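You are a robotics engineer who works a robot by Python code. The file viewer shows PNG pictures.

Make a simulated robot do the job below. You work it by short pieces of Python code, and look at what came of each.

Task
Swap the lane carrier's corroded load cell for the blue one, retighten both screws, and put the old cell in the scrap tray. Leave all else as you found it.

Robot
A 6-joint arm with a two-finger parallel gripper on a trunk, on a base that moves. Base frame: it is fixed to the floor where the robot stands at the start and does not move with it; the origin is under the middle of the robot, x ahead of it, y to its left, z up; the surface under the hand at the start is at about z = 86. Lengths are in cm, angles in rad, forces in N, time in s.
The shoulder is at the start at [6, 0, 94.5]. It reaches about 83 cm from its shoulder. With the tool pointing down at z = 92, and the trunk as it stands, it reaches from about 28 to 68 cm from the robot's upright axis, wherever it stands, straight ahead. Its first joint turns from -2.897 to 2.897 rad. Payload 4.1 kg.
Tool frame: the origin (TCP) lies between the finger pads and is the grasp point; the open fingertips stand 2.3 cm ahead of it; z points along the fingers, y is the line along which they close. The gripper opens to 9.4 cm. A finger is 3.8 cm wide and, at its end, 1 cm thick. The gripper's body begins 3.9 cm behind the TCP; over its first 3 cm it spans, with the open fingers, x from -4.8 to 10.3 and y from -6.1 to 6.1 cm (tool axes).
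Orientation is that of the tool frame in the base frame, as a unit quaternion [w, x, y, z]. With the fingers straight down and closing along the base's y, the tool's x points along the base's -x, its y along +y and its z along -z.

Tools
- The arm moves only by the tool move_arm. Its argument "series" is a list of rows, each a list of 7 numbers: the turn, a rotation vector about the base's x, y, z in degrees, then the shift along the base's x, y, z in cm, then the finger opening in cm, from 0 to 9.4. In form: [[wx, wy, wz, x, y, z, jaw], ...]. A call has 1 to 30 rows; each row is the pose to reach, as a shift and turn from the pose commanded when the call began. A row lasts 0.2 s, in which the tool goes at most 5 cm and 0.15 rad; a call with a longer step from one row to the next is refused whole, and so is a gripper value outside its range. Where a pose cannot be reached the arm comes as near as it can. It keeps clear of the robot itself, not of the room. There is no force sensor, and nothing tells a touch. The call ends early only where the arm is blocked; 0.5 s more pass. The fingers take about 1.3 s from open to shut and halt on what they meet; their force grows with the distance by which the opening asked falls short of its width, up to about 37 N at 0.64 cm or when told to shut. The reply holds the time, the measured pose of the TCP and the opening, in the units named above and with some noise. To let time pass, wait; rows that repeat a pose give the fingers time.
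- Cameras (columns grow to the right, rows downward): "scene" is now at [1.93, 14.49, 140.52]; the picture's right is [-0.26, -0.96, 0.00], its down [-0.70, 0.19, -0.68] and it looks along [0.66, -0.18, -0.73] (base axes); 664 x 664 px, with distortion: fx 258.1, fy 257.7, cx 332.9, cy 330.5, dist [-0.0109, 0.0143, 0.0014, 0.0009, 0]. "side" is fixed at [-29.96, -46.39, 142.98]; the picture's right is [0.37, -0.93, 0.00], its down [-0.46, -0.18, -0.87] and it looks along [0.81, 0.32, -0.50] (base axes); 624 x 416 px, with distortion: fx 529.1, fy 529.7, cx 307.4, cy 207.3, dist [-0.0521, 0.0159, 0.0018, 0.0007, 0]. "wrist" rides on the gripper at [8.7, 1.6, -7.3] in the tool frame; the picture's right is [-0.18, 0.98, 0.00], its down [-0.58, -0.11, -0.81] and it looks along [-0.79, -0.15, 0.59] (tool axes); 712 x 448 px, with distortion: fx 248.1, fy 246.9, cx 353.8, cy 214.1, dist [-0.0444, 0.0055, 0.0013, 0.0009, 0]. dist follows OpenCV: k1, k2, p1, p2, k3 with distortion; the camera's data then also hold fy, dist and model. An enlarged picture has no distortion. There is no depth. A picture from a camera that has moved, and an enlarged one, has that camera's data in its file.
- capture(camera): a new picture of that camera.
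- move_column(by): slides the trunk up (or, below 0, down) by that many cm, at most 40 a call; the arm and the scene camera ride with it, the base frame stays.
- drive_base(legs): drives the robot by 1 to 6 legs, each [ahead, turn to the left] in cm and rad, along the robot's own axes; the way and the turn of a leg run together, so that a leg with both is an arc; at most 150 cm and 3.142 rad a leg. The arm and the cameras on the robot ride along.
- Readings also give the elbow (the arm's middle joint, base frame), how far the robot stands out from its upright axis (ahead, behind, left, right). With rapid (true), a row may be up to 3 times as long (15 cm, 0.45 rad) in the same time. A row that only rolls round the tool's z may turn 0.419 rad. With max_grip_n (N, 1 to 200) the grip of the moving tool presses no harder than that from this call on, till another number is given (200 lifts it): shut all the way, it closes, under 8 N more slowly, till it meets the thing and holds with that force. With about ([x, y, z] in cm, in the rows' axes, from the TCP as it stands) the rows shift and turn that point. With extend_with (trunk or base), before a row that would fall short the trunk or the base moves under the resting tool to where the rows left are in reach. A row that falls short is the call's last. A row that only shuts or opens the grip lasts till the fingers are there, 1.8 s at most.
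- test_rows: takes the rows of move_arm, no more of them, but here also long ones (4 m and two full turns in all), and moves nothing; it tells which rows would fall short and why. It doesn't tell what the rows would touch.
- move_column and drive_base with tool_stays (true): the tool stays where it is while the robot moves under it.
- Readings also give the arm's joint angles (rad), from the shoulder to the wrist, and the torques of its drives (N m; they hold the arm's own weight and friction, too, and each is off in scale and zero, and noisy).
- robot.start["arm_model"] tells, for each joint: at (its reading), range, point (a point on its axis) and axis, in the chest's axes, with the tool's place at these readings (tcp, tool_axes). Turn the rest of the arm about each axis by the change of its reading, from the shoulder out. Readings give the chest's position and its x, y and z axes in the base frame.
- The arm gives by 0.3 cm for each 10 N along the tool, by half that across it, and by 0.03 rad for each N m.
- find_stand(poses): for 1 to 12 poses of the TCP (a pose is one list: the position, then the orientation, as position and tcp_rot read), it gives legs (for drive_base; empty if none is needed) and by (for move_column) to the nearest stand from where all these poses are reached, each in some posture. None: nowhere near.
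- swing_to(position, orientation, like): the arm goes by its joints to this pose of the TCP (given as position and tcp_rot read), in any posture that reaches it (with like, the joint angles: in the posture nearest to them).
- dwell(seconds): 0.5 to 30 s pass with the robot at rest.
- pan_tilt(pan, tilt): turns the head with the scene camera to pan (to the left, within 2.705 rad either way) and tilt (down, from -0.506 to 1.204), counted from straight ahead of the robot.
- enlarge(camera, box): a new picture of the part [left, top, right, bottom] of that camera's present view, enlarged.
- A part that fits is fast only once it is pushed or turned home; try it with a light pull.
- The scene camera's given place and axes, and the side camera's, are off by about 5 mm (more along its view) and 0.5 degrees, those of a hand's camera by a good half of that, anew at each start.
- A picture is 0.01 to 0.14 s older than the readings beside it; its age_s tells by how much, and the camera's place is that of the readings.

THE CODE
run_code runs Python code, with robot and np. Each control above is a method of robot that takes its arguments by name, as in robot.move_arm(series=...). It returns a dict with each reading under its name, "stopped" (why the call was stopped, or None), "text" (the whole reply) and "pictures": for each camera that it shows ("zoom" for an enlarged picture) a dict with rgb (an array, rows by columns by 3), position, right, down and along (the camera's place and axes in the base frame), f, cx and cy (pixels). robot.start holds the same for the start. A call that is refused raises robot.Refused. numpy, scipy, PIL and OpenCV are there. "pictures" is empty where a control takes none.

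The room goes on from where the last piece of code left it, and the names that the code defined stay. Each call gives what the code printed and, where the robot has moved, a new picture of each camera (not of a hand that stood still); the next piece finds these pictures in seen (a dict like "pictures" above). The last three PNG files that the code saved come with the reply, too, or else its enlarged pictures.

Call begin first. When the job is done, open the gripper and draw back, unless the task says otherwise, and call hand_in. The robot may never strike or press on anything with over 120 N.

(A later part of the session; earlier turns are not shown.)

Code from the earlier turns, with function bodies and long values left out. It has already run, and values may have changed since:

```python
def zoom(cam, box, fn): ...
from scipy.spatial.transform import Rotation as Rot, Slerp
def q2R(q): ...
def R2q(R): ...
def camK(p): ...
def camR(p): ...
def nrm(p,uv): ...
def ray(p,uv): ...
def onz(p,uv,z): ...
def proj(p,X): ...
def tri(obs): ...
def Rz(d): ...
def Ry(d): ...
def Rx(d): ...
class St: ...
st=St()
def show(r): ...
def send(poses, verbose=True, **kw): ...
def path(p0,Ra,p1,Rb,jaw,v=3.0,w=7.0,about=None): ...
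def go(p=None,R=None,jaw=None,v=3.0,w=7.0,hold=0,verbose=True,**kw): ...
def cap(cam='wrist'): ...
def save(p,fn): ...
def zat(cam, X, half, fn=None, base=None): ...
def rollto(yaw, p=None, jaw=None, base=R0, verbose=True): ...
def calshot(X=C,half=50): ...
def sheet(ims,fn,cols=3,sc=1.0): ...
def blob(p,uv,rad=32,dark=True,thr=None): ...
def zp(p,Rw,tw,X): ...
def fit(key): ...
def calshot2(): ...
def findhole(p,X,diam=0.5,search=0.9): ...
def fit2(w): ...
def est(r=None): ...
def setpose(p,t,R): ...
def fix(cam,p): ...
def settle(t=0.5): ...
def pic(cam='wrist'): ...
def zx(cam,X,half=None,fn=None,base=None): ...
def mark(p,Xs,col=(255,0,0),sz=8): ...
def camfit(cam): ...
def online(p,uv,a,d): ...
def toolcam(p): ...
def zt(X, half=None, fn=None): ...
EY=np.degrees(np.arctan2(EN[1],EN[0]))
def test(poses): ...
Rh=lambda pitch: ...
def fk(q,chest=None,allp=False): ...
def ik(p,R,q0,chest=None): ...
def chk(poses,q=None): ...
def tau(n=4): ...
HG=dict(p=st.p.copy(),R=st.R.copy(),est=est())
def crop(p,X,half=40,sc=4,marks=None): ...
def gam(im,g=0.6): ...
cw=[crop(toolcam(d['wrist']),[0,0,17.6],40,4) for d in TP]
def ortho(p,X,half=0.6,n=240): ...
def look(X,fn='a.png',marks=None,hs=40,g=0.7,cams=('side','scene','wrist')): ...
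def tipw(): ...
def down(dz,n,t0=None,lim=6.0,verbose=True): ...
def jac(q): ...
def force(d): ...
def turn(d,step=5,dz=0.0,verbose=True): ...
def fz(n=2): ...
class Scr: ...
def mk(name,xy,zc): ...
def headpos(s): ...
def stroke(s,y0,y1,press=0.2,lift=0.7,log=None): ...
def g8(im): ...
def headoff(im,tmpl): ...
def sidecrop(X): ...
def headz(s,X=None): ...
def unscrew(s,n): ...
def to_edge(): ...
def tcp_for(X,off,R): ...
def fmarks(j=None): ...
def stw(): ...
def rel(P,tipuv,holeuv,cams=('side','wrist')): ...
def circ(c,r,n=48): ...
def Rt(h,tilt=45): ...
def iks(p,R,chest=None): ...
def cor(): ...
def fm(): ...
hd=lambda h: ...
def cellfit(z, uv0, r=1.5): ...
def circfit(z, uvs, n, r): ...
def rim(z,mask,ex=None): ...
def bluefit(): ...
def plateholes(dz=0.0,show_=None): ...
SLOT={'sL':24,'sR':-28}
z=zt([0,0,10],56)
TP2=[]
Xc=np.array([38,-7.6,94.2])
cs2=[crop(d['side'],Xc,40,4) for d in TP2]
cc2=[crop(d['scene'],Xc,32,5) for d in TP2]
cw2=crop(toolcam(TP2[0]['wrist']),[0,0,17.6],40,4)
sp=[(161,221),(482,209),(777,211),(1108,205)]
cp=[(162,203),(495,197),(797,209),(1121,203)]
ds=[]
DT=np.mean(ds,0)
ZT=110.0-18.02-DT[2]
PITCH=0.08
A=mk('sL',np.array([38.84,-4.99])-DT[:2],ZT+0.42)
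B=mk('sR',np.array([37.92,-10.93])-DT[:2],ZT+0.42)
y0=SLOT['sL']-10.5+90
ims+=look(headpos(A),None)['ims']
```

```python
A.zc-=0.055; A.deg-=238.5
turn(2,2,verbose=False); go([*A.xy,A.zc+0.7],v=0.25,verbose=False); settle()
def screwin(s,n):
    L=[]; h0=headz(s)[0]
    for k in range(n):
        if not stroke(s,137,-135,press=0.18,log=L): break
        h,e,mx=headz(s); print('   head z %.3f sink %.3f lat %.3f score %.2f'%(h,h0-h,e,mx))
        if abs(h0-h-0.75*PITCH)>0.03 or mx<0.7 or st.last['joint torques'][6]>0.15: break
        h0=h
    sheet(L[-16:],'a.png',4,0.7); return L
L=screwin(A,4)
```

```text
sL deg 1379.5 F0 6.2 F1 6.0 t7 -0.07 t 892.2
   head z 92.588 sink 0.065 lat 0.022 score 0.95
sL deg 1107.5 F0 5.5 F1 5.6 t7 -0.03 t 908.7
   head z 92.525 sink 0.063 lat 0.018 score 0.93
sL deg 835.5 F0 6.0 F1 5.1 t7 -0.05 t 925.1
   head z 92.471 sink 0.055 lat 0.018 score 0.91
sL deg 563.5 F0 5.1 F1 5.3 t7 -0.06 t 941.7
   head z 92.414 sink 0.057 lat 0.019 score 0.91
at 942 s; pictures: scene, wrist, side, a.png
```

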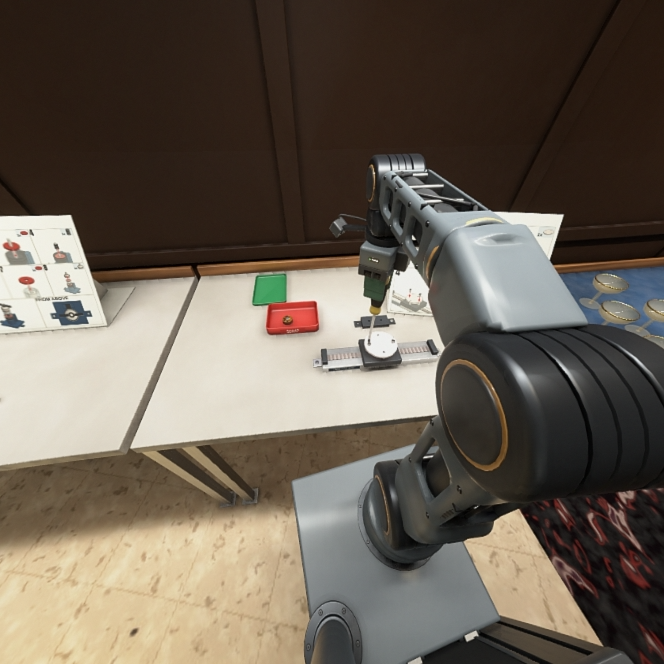

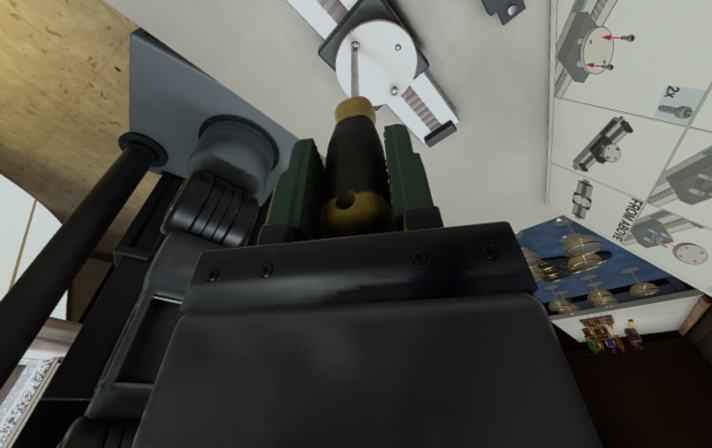

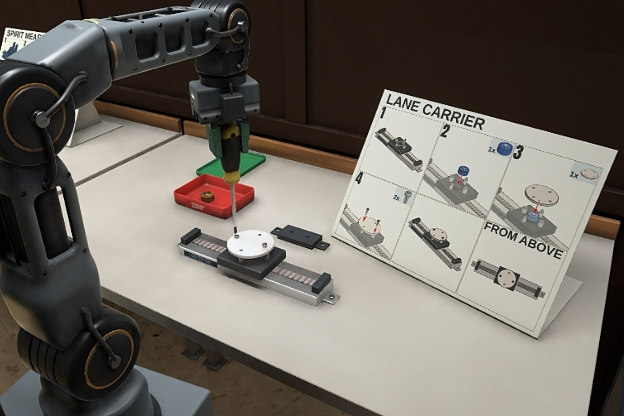

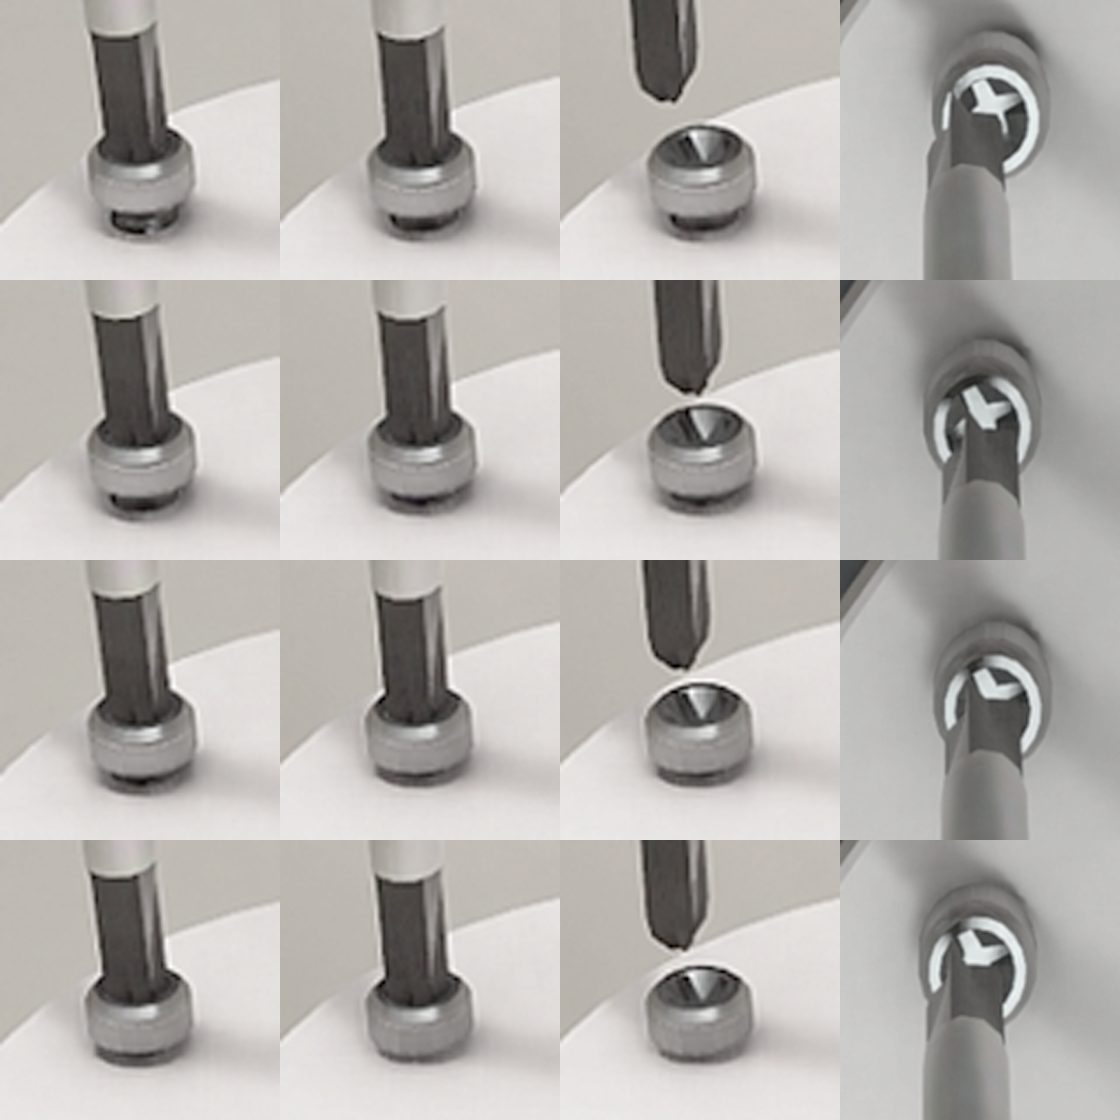

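```python
go([*st.p[:2],112],v=0.7,verbose=False)
B.xy=B.xy+[-0.03,0.0]
rollto(SLOT['sR']-10.5+180,verbose=False); go([*B.xy,112],v=1.5,verbose=False); go([*B.xy,B.zc+0.65],v=0.3); settle()
P=look(headpos(B))
```

```text
t 948.7 pos [ 37.93 -10.9  111.13] err [-0.123  0.034  0.142] rerr [-0.216  0.076 -0.037] open 3.27 stop None
   q [ 0.328 -0.115  0.     1.707 -0.003  1.552 -2.796] tau [-0.35 -8.93  0.39 -7.41  0.07  0.02 -0.08]
at 949 s; pictures: scene, wrist, side, a.png
```

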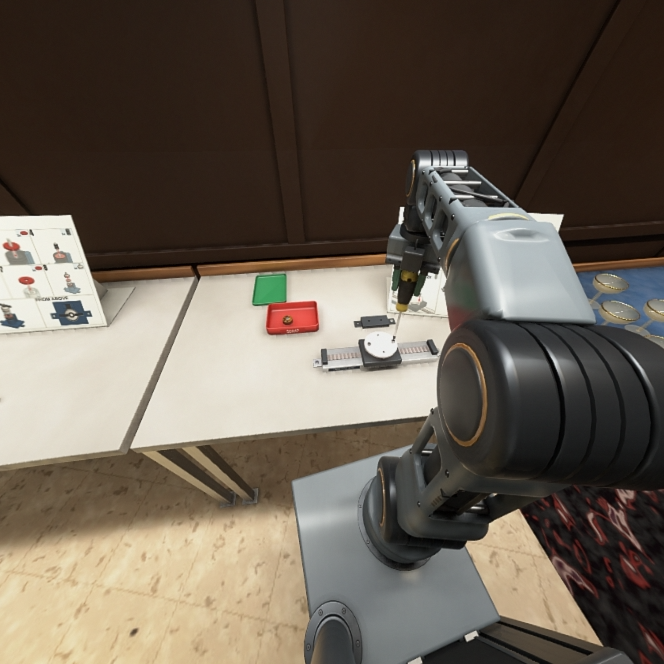

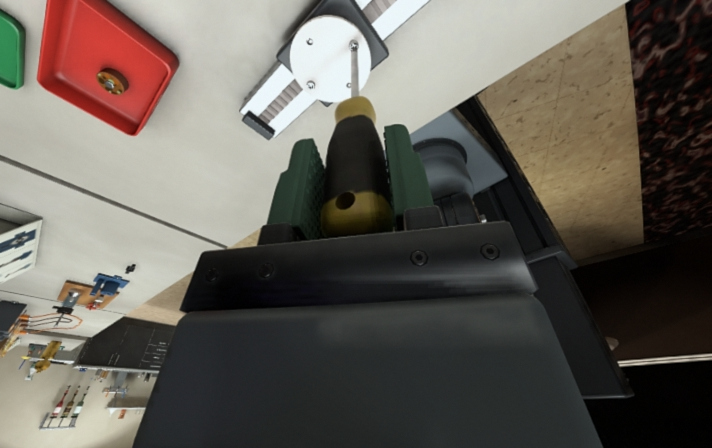

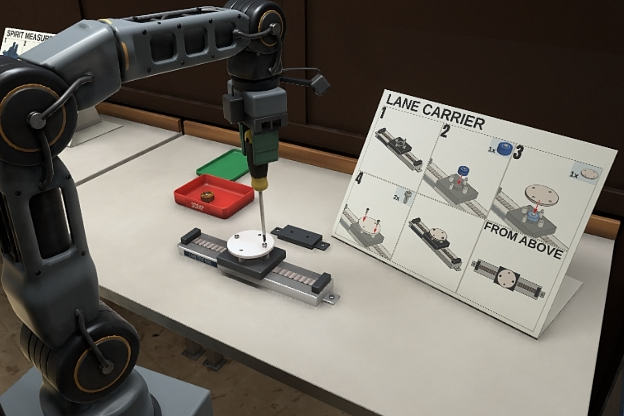

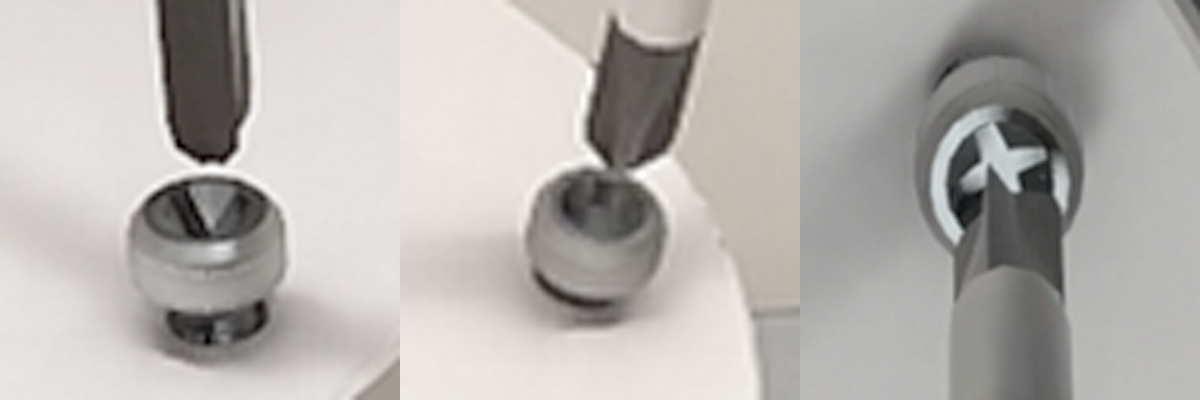

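```python
T0=down(0.15,7,lim=4.5); ims=look(headpos(B),None)['ims']; h0=headz(B)[0]; y0=st.yaw
for k in range(6):
    turn(-(st.yaw+135)/(6-k),6,dz=-0.008)
ims+=look(headpos(B),None)['ims']
B.zc-=0.06; B.deg-=(y0+135)
turn(2,2,verbose=False); go([*B.xy,B.zc+0.7],v=0.25,verbose=False); settle(); print(h0,headz(B))
sheet(ims,'a.png',3,0.9)
```

```text
110.84 [37.91, -10.93, 110.79] dtau [-0.025  0.015 -0.075 -0.188  0.023  0.007  0.022] Fz -0.4
110.69 [37.87, -10.93, 110.72] dtau [-0.09   0.035  0.045 -0.103  0.018  0.027 -0.008] Fz -0.2
110.54 [37.86, -10.83, 110.72] dtau [-0.025  0.345  0.045 -0.018  0.043  0.022  0.002] Fz 0.2
110.39 [37.97, -10.88, 110.56] dtau [ 0.025 -0.05  -0.13  -0.038 -0.012  0.047  0.002] Fz -0.1
110.24 [37.95, -10.85, 110.57] dtau [-0.11   1.29   0.005  0.747  0.028 -0.233 -0.008] Fz 2.5
110.09 [37.91, -10.84, 110.57] dtau [-0.05   2.33  -0.01   1.887  0.023 -0.198 -0.003] Fz 5.9
yaw 95.4 z 110.08 [37.9, -10.82, 110.56] rerr [-0.015  0.324  0.175] tau7 -0.1 Fz 7.7 open 3.27
yaw 49.3 z 110.07 [37.9, -10.79, 110.44] rerr [-0.408  0.065 -0.047] tau7 -0.05 Fz 8.9 open 3.27
yaw 3.2 z 110.06 [37.93, -10.82, 110.4] rerr [0.108 0.232 0.419] tau7 -0.02 Fz 8.2 open 3.27
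yaw -42.8 z 110.06 [37.89, -10.84, 110.39] rerr [0.    0.    0.125] tau7 -0.08 Fz 8.5 open 3.27
yaw -88.9 z 110.05 [37.96, -10.82, 110.38] rerr [-0.083  0.242  0.051] tau7 -0.07 Fz 8.0 open 3.27
yaw -135.0 z 110.04 [37.98, -10.83, 110.37] rerr [-0.132  0.318  0.028] tau7 -0.04 Fz 5.4 open 3.27
92.68295345701527 (np.float64(92.6209259203409), np.float64(0.06789325890767203), 0.8758800625801086)
at 974 s; pictures: scene, wrist, side, a.png
```

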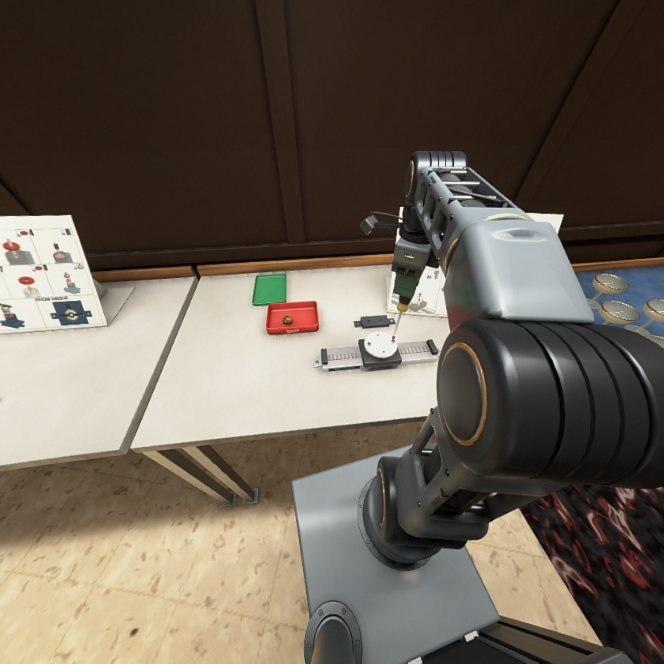

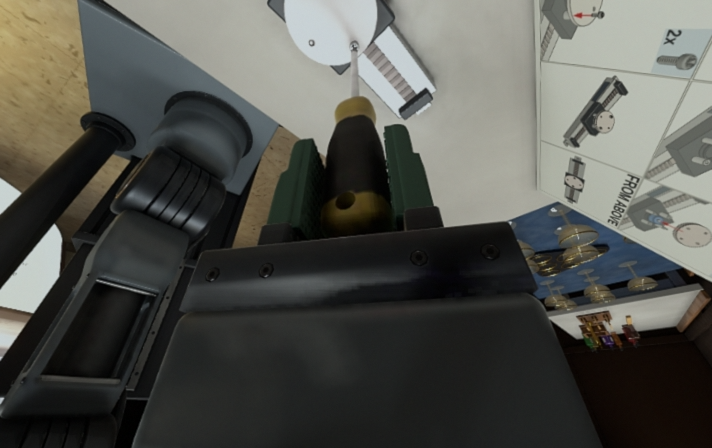

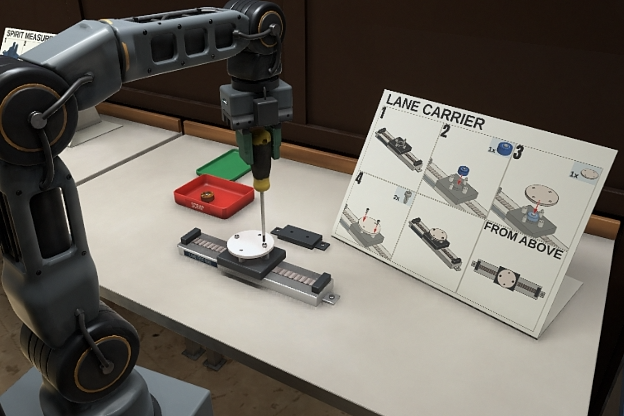

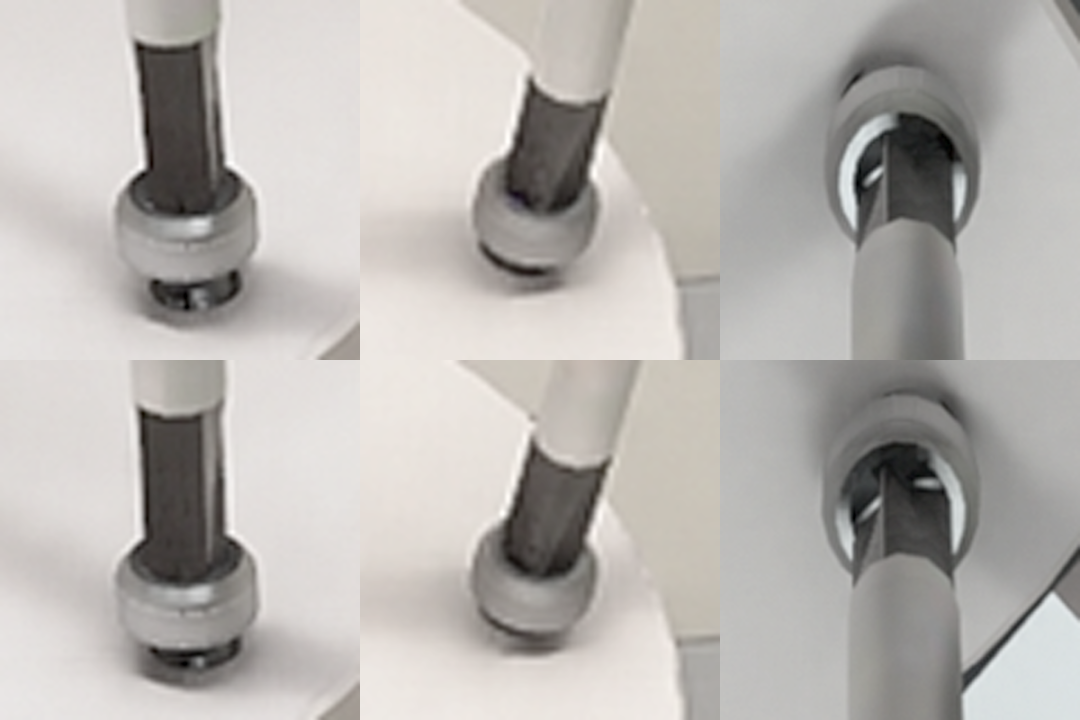

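```python
B.zc-=0.02
L=screwin(B,4)
```

```text
sR deg 1341.5 F0 6.0 F1 5.4 t7 -0.02 t 991.2
   head z 92.565 sink 0.056 lat 0.059 score 0.89
sR deg 1069.5 F0 6.7 F1 5.8 t7 -0.12 t 1007.7
   head z 92.502 sink 0.063 lat 0.062 score 0.86
sR deg 797.5 F0 5.0 F1 4.5 t7 -0.06 t 1024.4
   head z 92.435 sink 0.067 lat 0.065 score 0.83
sR deg 525.5 F0 2.9 F1 7.5 t7 -0.05 t 1041.2
   head z 92.373 sink 0.062 lat 0.068 score 0.83
at 1041 s; pictures: scene, wrist, side, a.png
```

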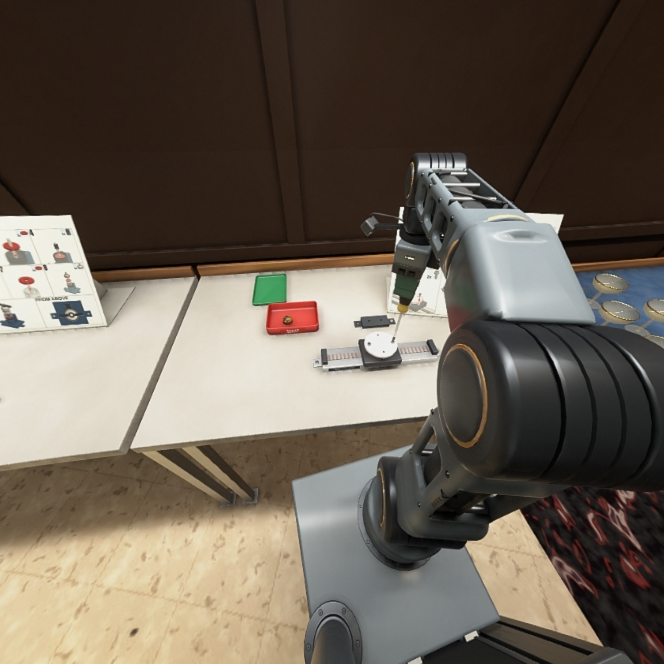

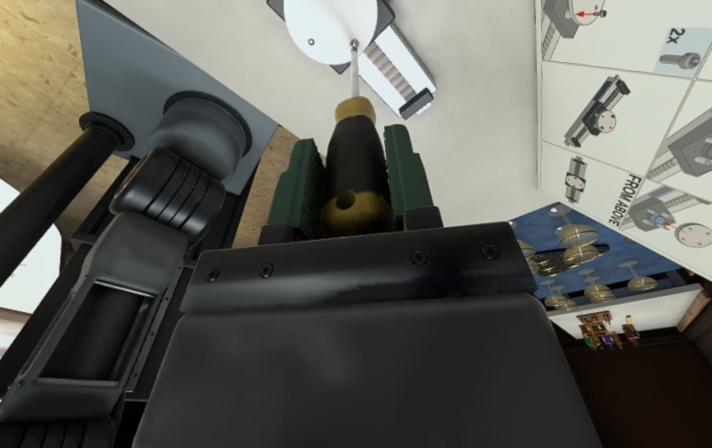

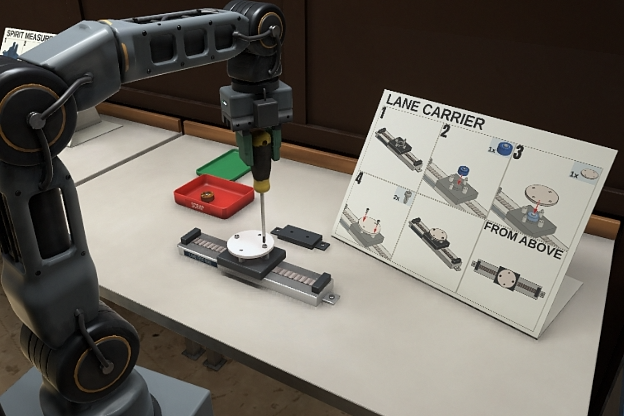

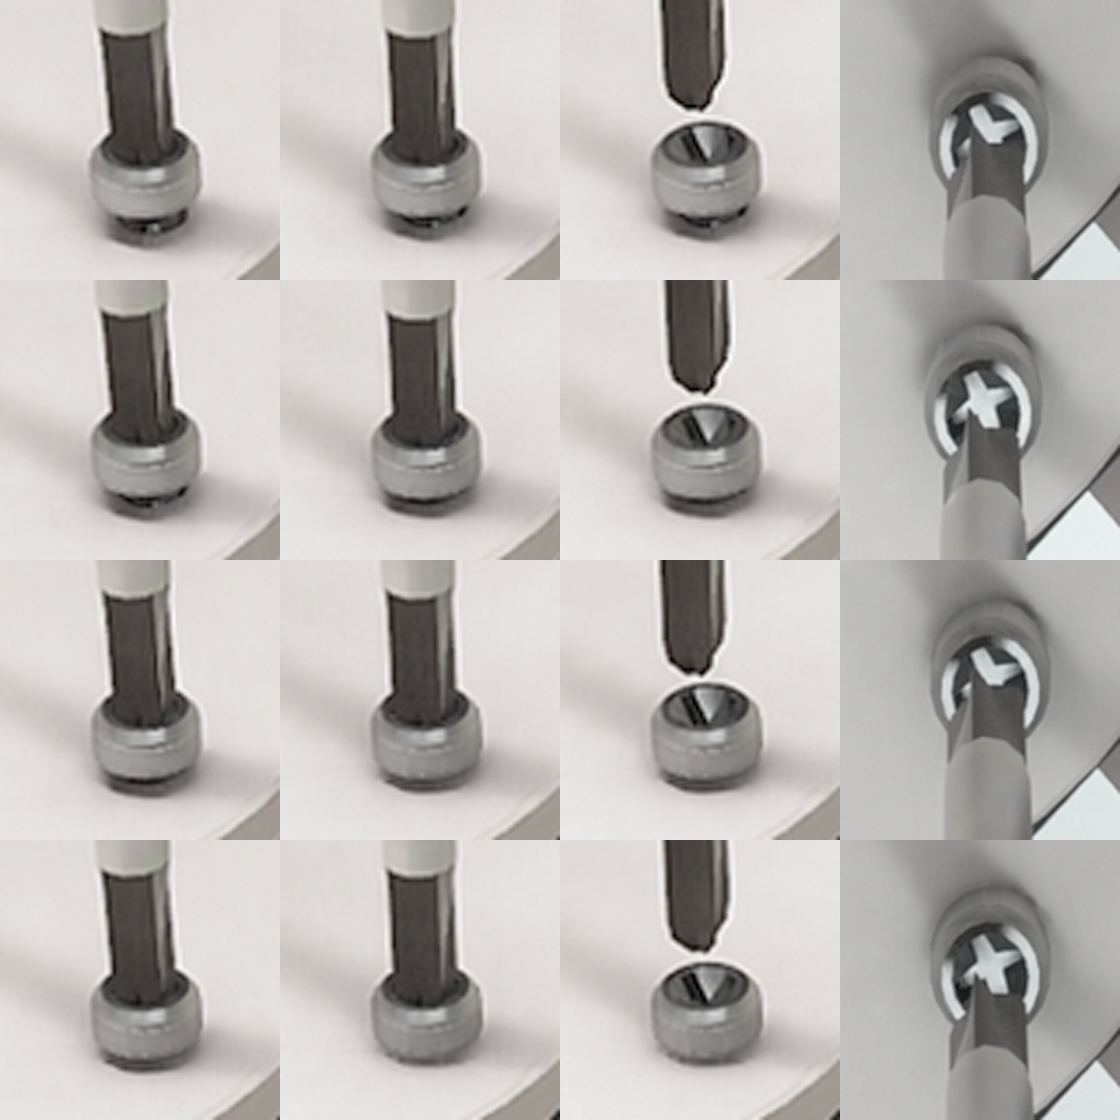

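```python
def seat(s,y0,press=0.25):
    rollto(y0,verbose=False); go([*s.xy,s.zc+0.1],v=0.25,verbose=False); go([*s.xy,s.zc-press],v=0.12,verbose=False); f=fz(2); print('seat F',round(f,1)); return f
def creep(s,yend,step,thr=0.08):
    log=[]
    while st.yaw-step>=yend-1e-6:
        turn(-step,min(step,5),dz=-step/360*PITCH,verbose=False); s.zc-=step/360*PITCH; s.deg-=step
        t7=st.last['joint torques'][6]; e=Rot.from_matrix(q2R(st.last['tcp_rot'])@st.R.T).as_rotvec(degrees=True)[2]; log.append((round(st.yaw),t7,round(e,1)))
        if t7>thr:
            print(' '.join('%d:%.2f/%.1f'%l for l in log)); print('rise at',st.yaw,'held',tau(3)[6]); return True
    print(' '.join('%d:%.2f/%.1f'%l for l in log)); return False
def unseat(s):
    turn(2,2,verbose=False); go([*s.xy,s.zc+0.7],v=0.25,verbose=False); settle()
seat(B,137); hit=creep(B,-135,8); print(headz(B))
if not hit:
    unseat(B); seat(B,137); hit=creep(B,-135,4); print(headz(B))
look(headpos(B))
```

```text
seat F 7.9
129:-0.04/0.1 121:-0.13/0.2 113:-0.04/0.1 105:-0.01/0.1 97:-0.05/0.1 89:-0.01/0.2 81:-0.14/-0.0 73:-0.05/0.0 65:-0.04/0.1 57:-0.02/-0.1 49:-0.02/0.0 41:-0.06/0.1 33:-0.06/0.1 25:-0.04/-0.0 17:-0.05/0.1 9:-0.04/0.2 1:-0.08/-0.1 -7:-0.04/0.2 -15:-0.09/0.1 -23:-0.07/-0.1 -31:-0.03/0.1 -39:-0.02/-0.2 -47:-0.02/0.1 -55:-0.03/-0.0 -63:-0.04/-0.1 -71:-0.02/-0.0 -79:-0.02/0.1 -87:-0.04/-0.0 -95:-0.12/0.1 -103:-0.03/0.1 -111:-0.03/0.1 -119:-0.01/0.3 -127:-0.02/-0.0 -135:-0.07/-0.2
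(np.float64(92.33084993767407), np.float64(0.06612785932827996), 0.8365132808685303)
seat F 5.2
133:-0.02/0.1 129:-0.06/-0.2 125:-0.06/0.4 121:-0.03/0.3 117:-0.05/0.3 113:-0.03/0.3 109:-0.03/-0.0 105:-0.02/-0.0 101:-0.03/0.2 97:-0.05/-0.0 93:-0.04/0.3 89:-0.04/-0.1 85:-0.03/0.1 81:-0.14/0.1 77:-0.04/0.1 73:-0.03/0.0 69:-0.02/0.1 65:-0.03/-0.2 61:-0.03/0.1 57:-0.04/-0.1 53:-0.03/-0.0 49:-0.05/0.3 45:-0.15/0.0 41:-0.06/0.2 37:-0.07/-0.0 33:0.01/0.2 29:-0.01/0.2 25:-0.04/0.4 21:-0.07/-0.0 17:-0.04/-0.1 13:-0.03/0.2 9:-0.07/-0.2 5:-0.03/0.3 1:-0.05/0.3 -3:-0.04/0.3 -7:-0.04/0.2 -11:0.00/0.2 -15:-0.02/0.2 -19:-0.02/-0.1 -23:-0.03/0.0 -27:-0.13/0.0 -31:-0.08/0.1 -35:-0.01/-0.0 -39:0.00/0.2 -43:0.02/0.2 -47:0.00/0.2 -51:0.03/0.1 -55:0.03/-0.0 -59:0.01/-0.1 -63:0.05/0.1 -67:0.04/0.1 -71:0.07/0.1 -75:0.10/0.2
rise at -75.0 held -0.016666666666666666
(np.float64(92.27660637871854), np.float64(0.06945695066514392), 0.8057276010513306)
at 1116 s; pictures: scene, wrist, side, a.png
```

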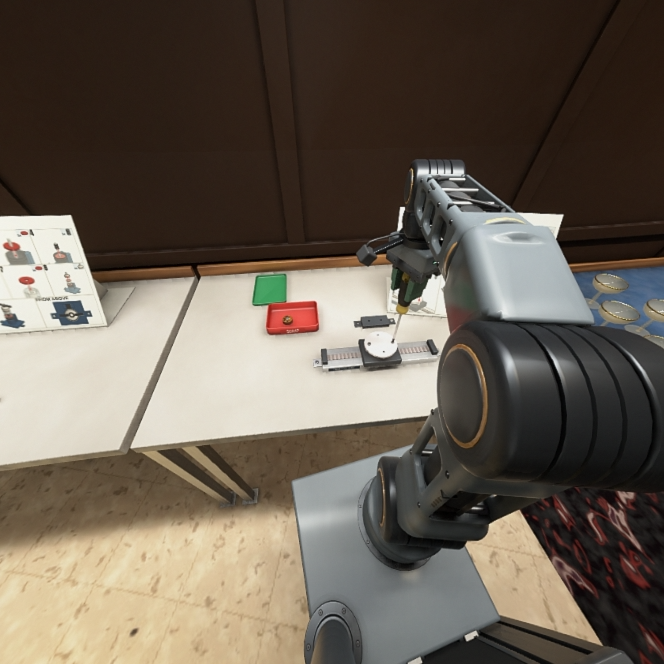

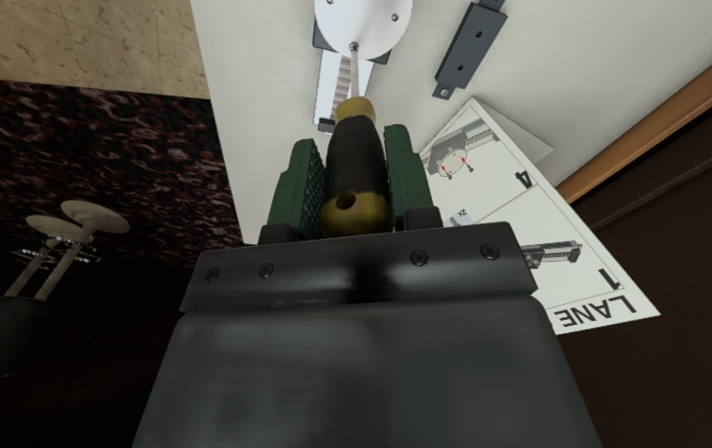

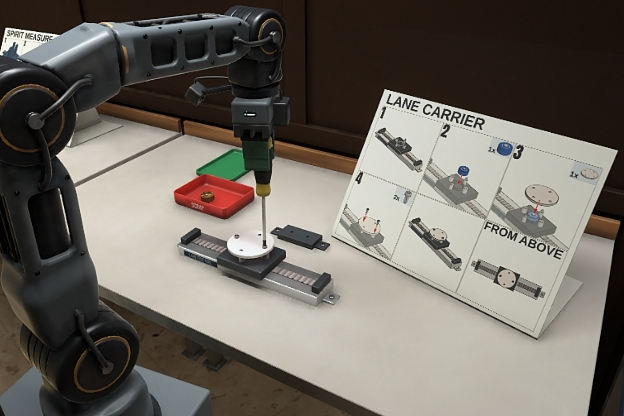

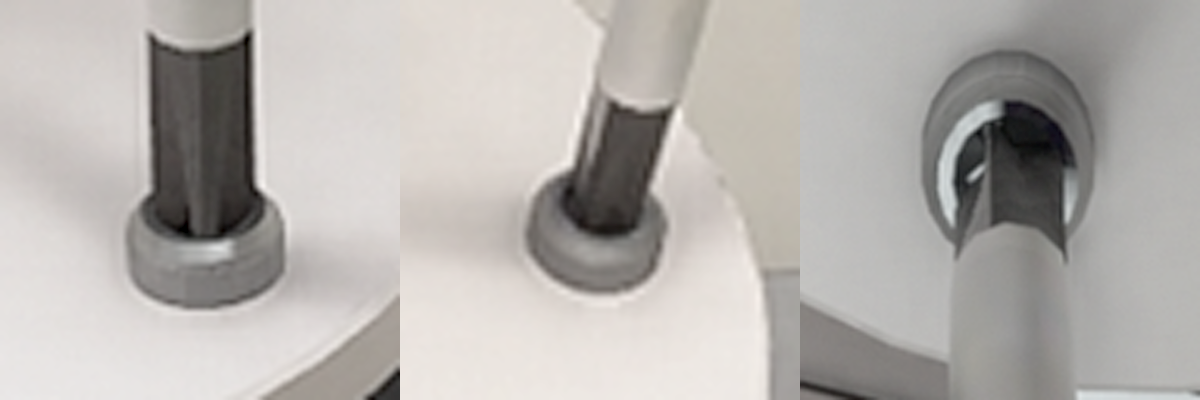

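```python
go(st.p-[0,0,0.15],verbose=False); print('F',fz(2))
hit=creep(B,-150,3,thr=0.2); print(headz(B),'F',fz(2)); look(headpos(B))
```

```text
F 9.891812674066074
-78:0.06/0.0 -81:0.08/0.5 -84:0.10/-0.1 -87:0.10/0.3 -90:0.08/0.2 -93:0.07/0.4 -96:0.05/0.5 -99:0.11/0.4 -102:0.05/0.1 -105:0.14/0.4 -108:0.16/0.3 -111:0.18/0.4 -114:0.12/0.3 -117:0.09/0.4 -120:0.10/0.7 -123:0.12/0.4 -126:0.10/0.5 -129:0.12/0.4 -132:0.14/0.7 -135:0.18/0.4 -138:0.06/0.7 -141:0.19/0.4 -144:0.15/0.7 -147:0.17/0.6 -150:0.20/0.5
(np.float64(92.27701720063305), np.float64(0.06374103168344529), 0.8221998810768127) F 13.106433973188782
at 1132 s; pictures: scene, wrist, side, a.png
```

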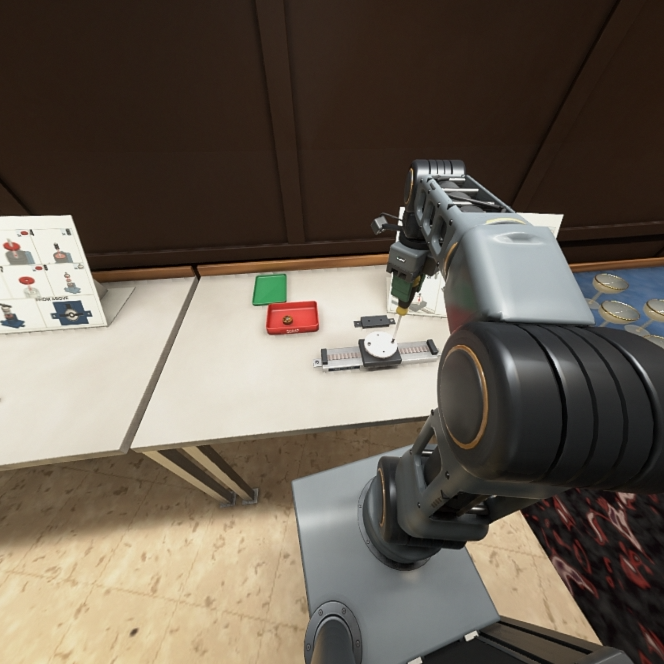

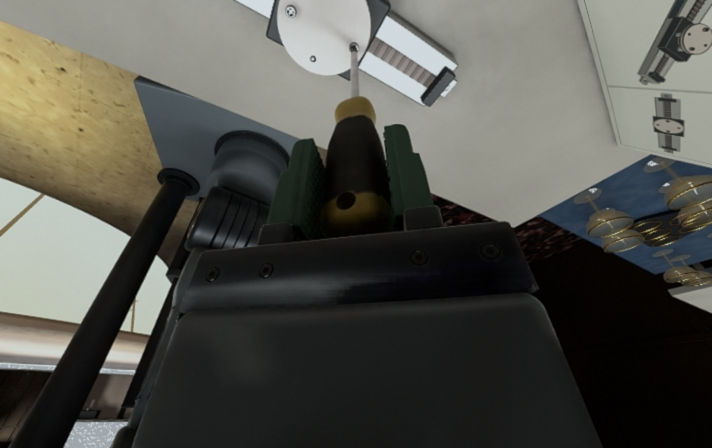

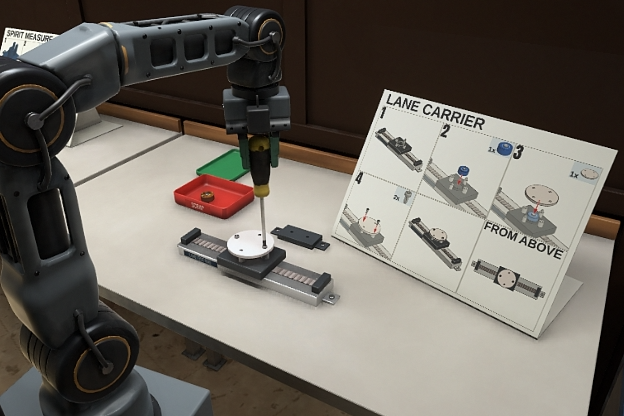

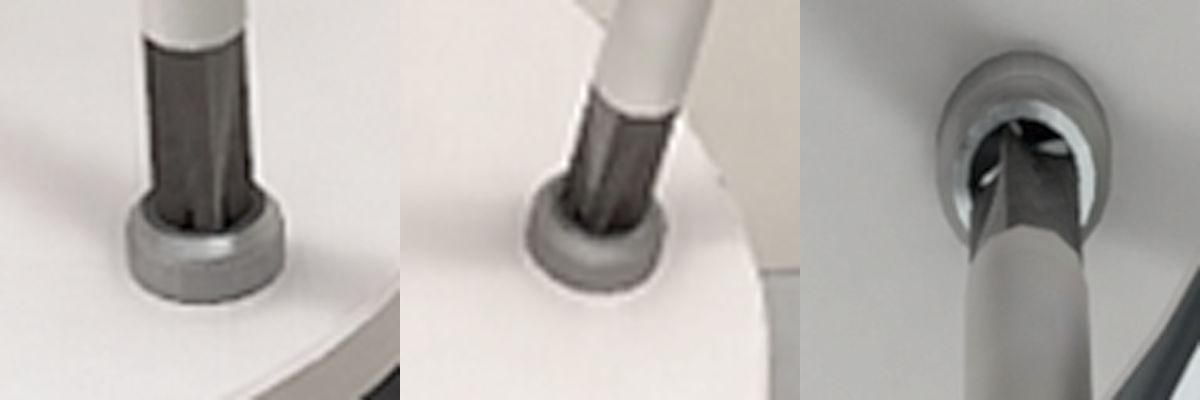

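```python
log=[]
for k in range(10):
    turn(3,3,verbose=False); t=st.last['joint torques'][6]; tt=tau(2)[6]; log.append((round(st.yaw),t,tt))
print(' '.join('%d:%.2f(%.3f)'%l for l in log))
hit=creep(B,-150,3,thr=0.3); print(headz(B),'F',fz(2))
z=zt([0,0,18]); c=crop(toolcam(z),[0,0,17.6],60,3); save(gam(c['rgb']),'a.png')
```

```text
-147:-0.15(-0.040) -144:-0.16(-0.050) -141:-0.15(-0.060) -138:-0.14(-0.040) -135:-0.17(-0.145) -132:-0.17(-0.085) -129:-0.16(-0.095) -126:-0.29(-0.155) -123:-0.25(-0.140) -120:-0.21(-0.155)
-123:-0.01/0.2 -126:0.01/0.0 -129:0.00/0.2 -132:0.14/0.4 -135:0.02/0.3 -138:0.08/0.3 -141:0.19/0.3 -144:0.20/0.6 -147:0.22/0.7 -150:0.22/0.5
(np.float64(92.27701720063305), np.float64(0.06374103168344529), 0.8167889714241028) F 7.942406349290312
at 1155 s; pictures: scene, wrist, side, a.png
```

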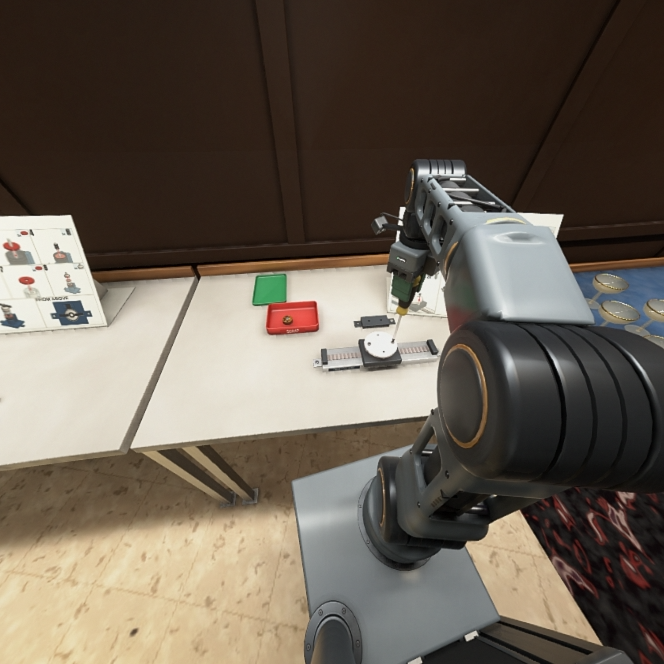

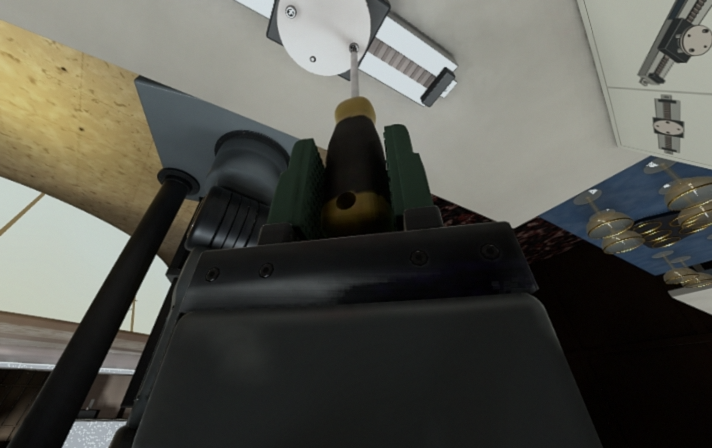

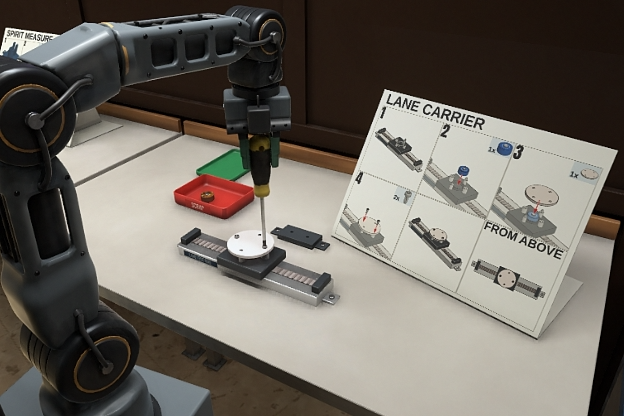

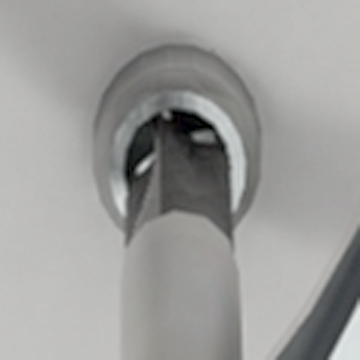

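```python
turn(5,2.5,verbose=False); go([*B.xy,B.zc+0.8],v=0.25,verbose=False); go([*B.xy,112],v=0.7,verbose=False); settle(); print('right',headz(B))
go([*A.xy,112],v=1.5,verbose=False); rollto(137,verbose=False); go([*A.xy,A.zc+0.65],v=0.3,verbose=False); settle(); T0=tau(3)
ims=look(headpos(A),None)['ims']
f=seat(A,137); ims+=look(headpos(A),None)['ims']
if f<12:
    hit=creep(A,-135,8); print(headz(A))
    if not hit: unseat(A)
sheet(ims,'a.png',3,0.9)
```

```text
right (np.float64(92.27014234142601), np.float64(0.06342918503732484), 0.7900589108467102)
seat F 11.1
129:-0.07/0.1 121:-0.03/-0.1 113:-0.05/-0.2 105:-0.06/-0.0 97:-0.11/0.3 89:-0.07/-0.1 81:-0.02/-0.1 73:-0.02/0.3 65:-0.06/-0.2 57:-0.05/0.4 49:-0.04/0.0 41:-0.02/0.2 33:-0.05/-0.0 25:-0.09/-0.2 17:-0.06/-0.1 9:-0.01/0.2 1:-0.05/0.0 -7:-0.08/-0.2 -15:0.00/0.1 -23:-0.04/-0.1 -31:-0.13/-0.1 -39:-0.07/-0.3 -47:-0.02/-0.0 -55:-0.01/-0.2 -63:-0.05/-0.1 -71:-0.05/-0.2 -79:-0.06/-0.0 -87:-0.07/-0.1 -95:-0.04/-0.3 -103:-0.01/-0.1 -111:-0.04/0.2 -119:-0.03/-0.1 -127:-0.04/-0.0 -135:-0.07/0.2
(np.float64(92.35261038018565), np.float64(0.022951479699568327), 0.8856845498085022)
at 1199 s; pictures: scene, wrist, side, a.png
```

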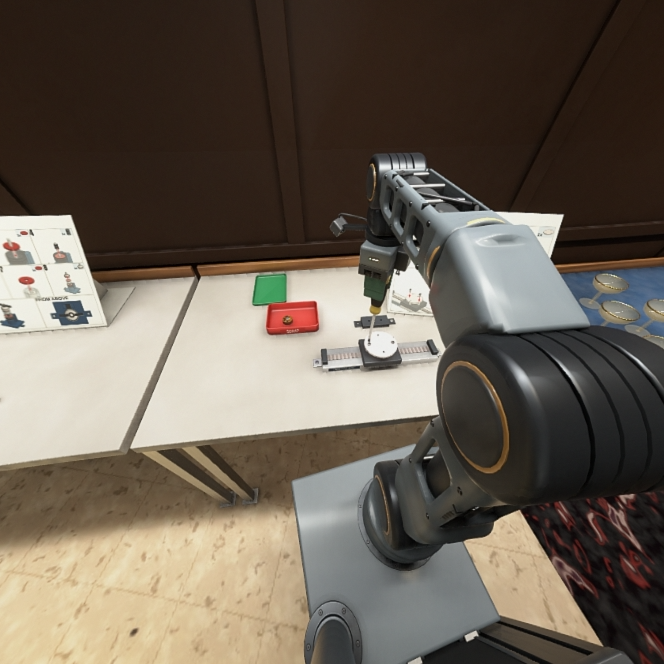

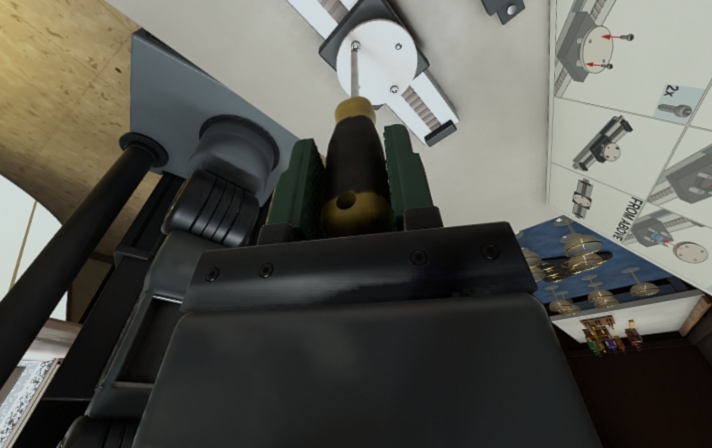

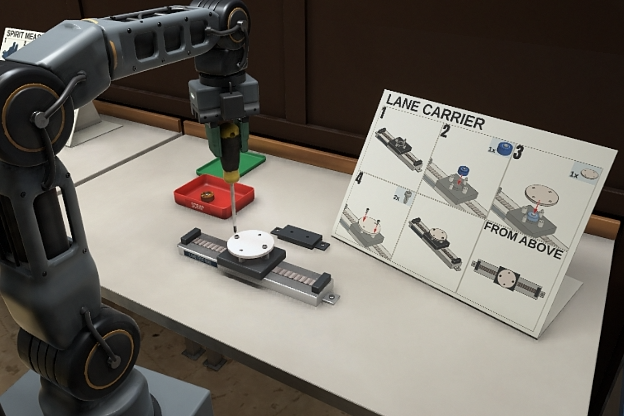

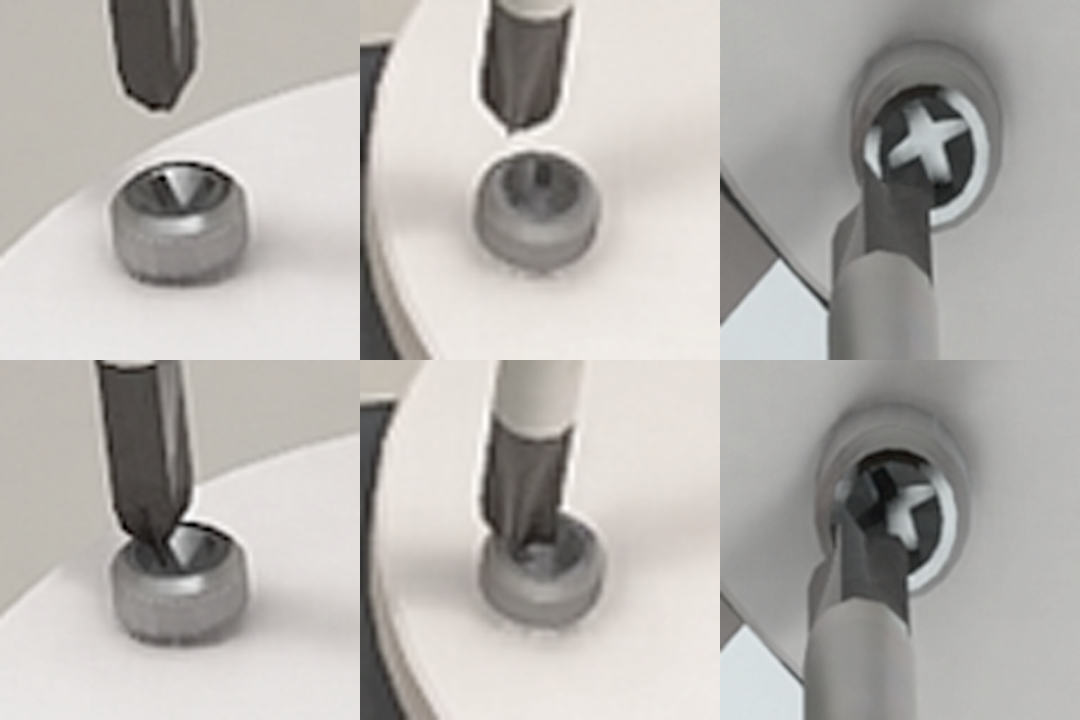

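```python
go(st.p+[0,0,0.3],verbose=False); rollto(137,verbose=False); go([*A.xy,A.zc+0.6],v=0.2,verbose=False); settle()
c=crop(toolcam(zt([0,0,18])),[0,0,17.6],40,4); sheet([gam(cw2['rgb']),gam(c['rgb'])],'b.png',2)
P=look(headpos(A))
```

```text
at 1204 s; pictures: scene, wrist, side, b.png, a.png
```

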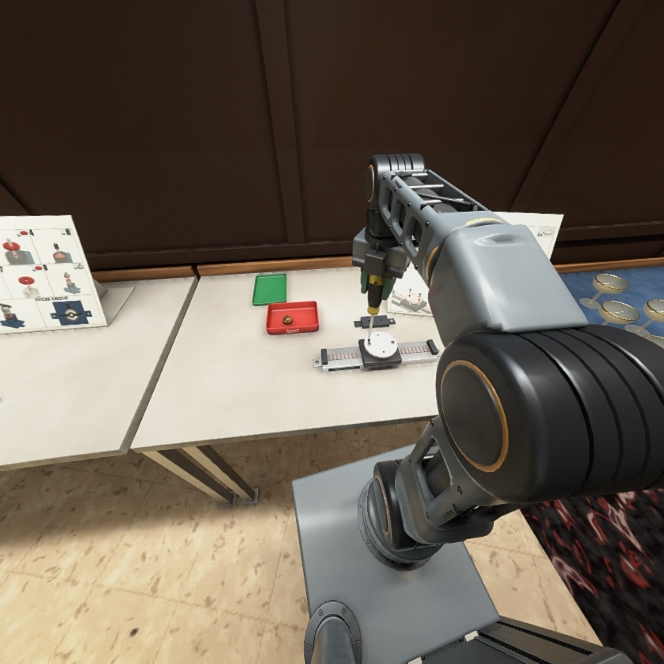

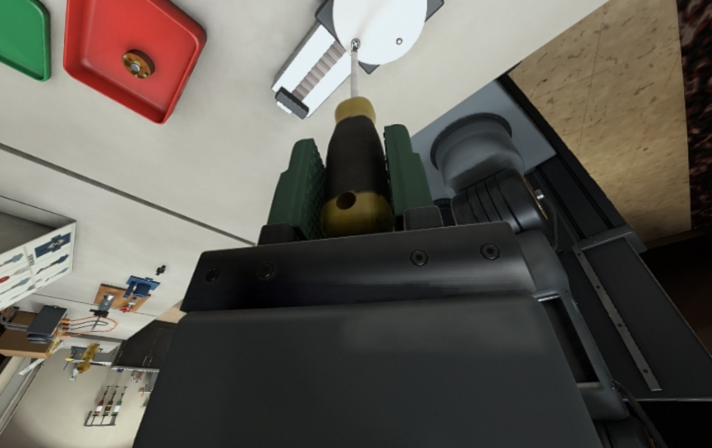

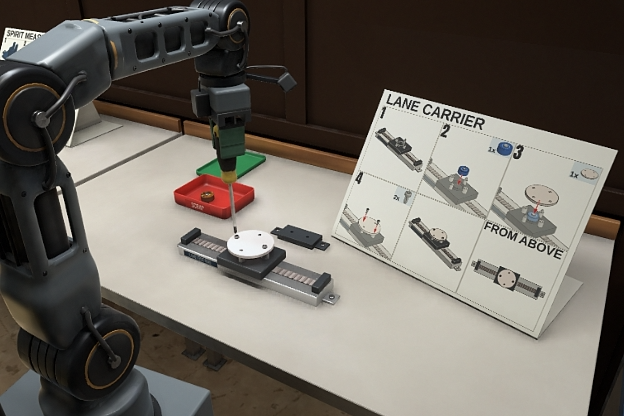

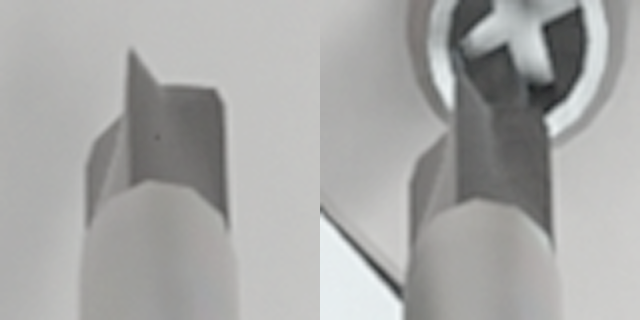

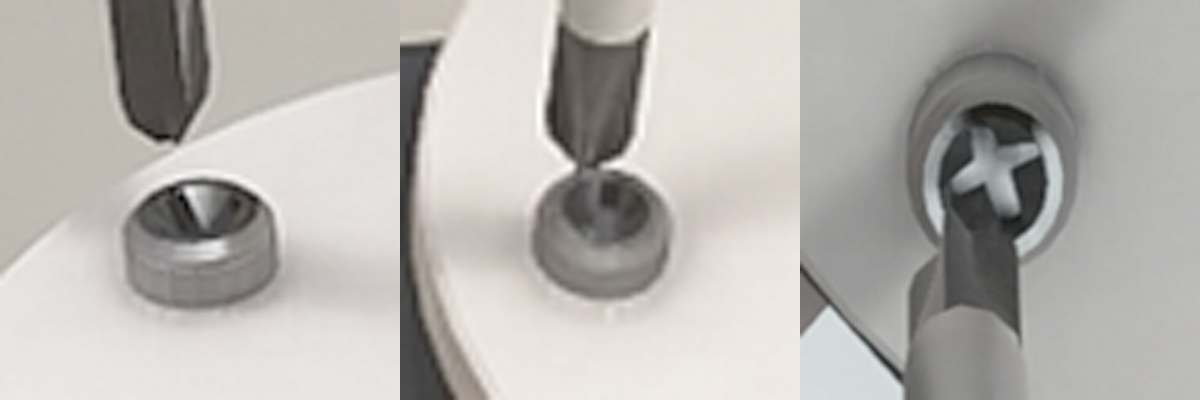

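```python
d=rel(P,[(168,140),(189,163)],[(199,208),(203,205)],cams=('side','scene'))
A.xy=A.xy+d[:2]*0.8; go([*A.xy,st.p[2]],hold=1,verbose=False); settle(); T0=tau(3); ims=look(headpos(A),None)['ims']
f=seat(A,137,press=0.25); ims+=look(headpos(A),None)['ims']; sheet(ims,'a.png',3,0.9)
```

```text
tip [38.819 -4.851 92.857] [0.022 0.022] hole [38.832 -5.005 92.395] [0.009 0.009] d [ 0.013 -0.154 -0.461]
seat F 3.5
at 1210 s; pictures: scene, wrist, side, a.png
```

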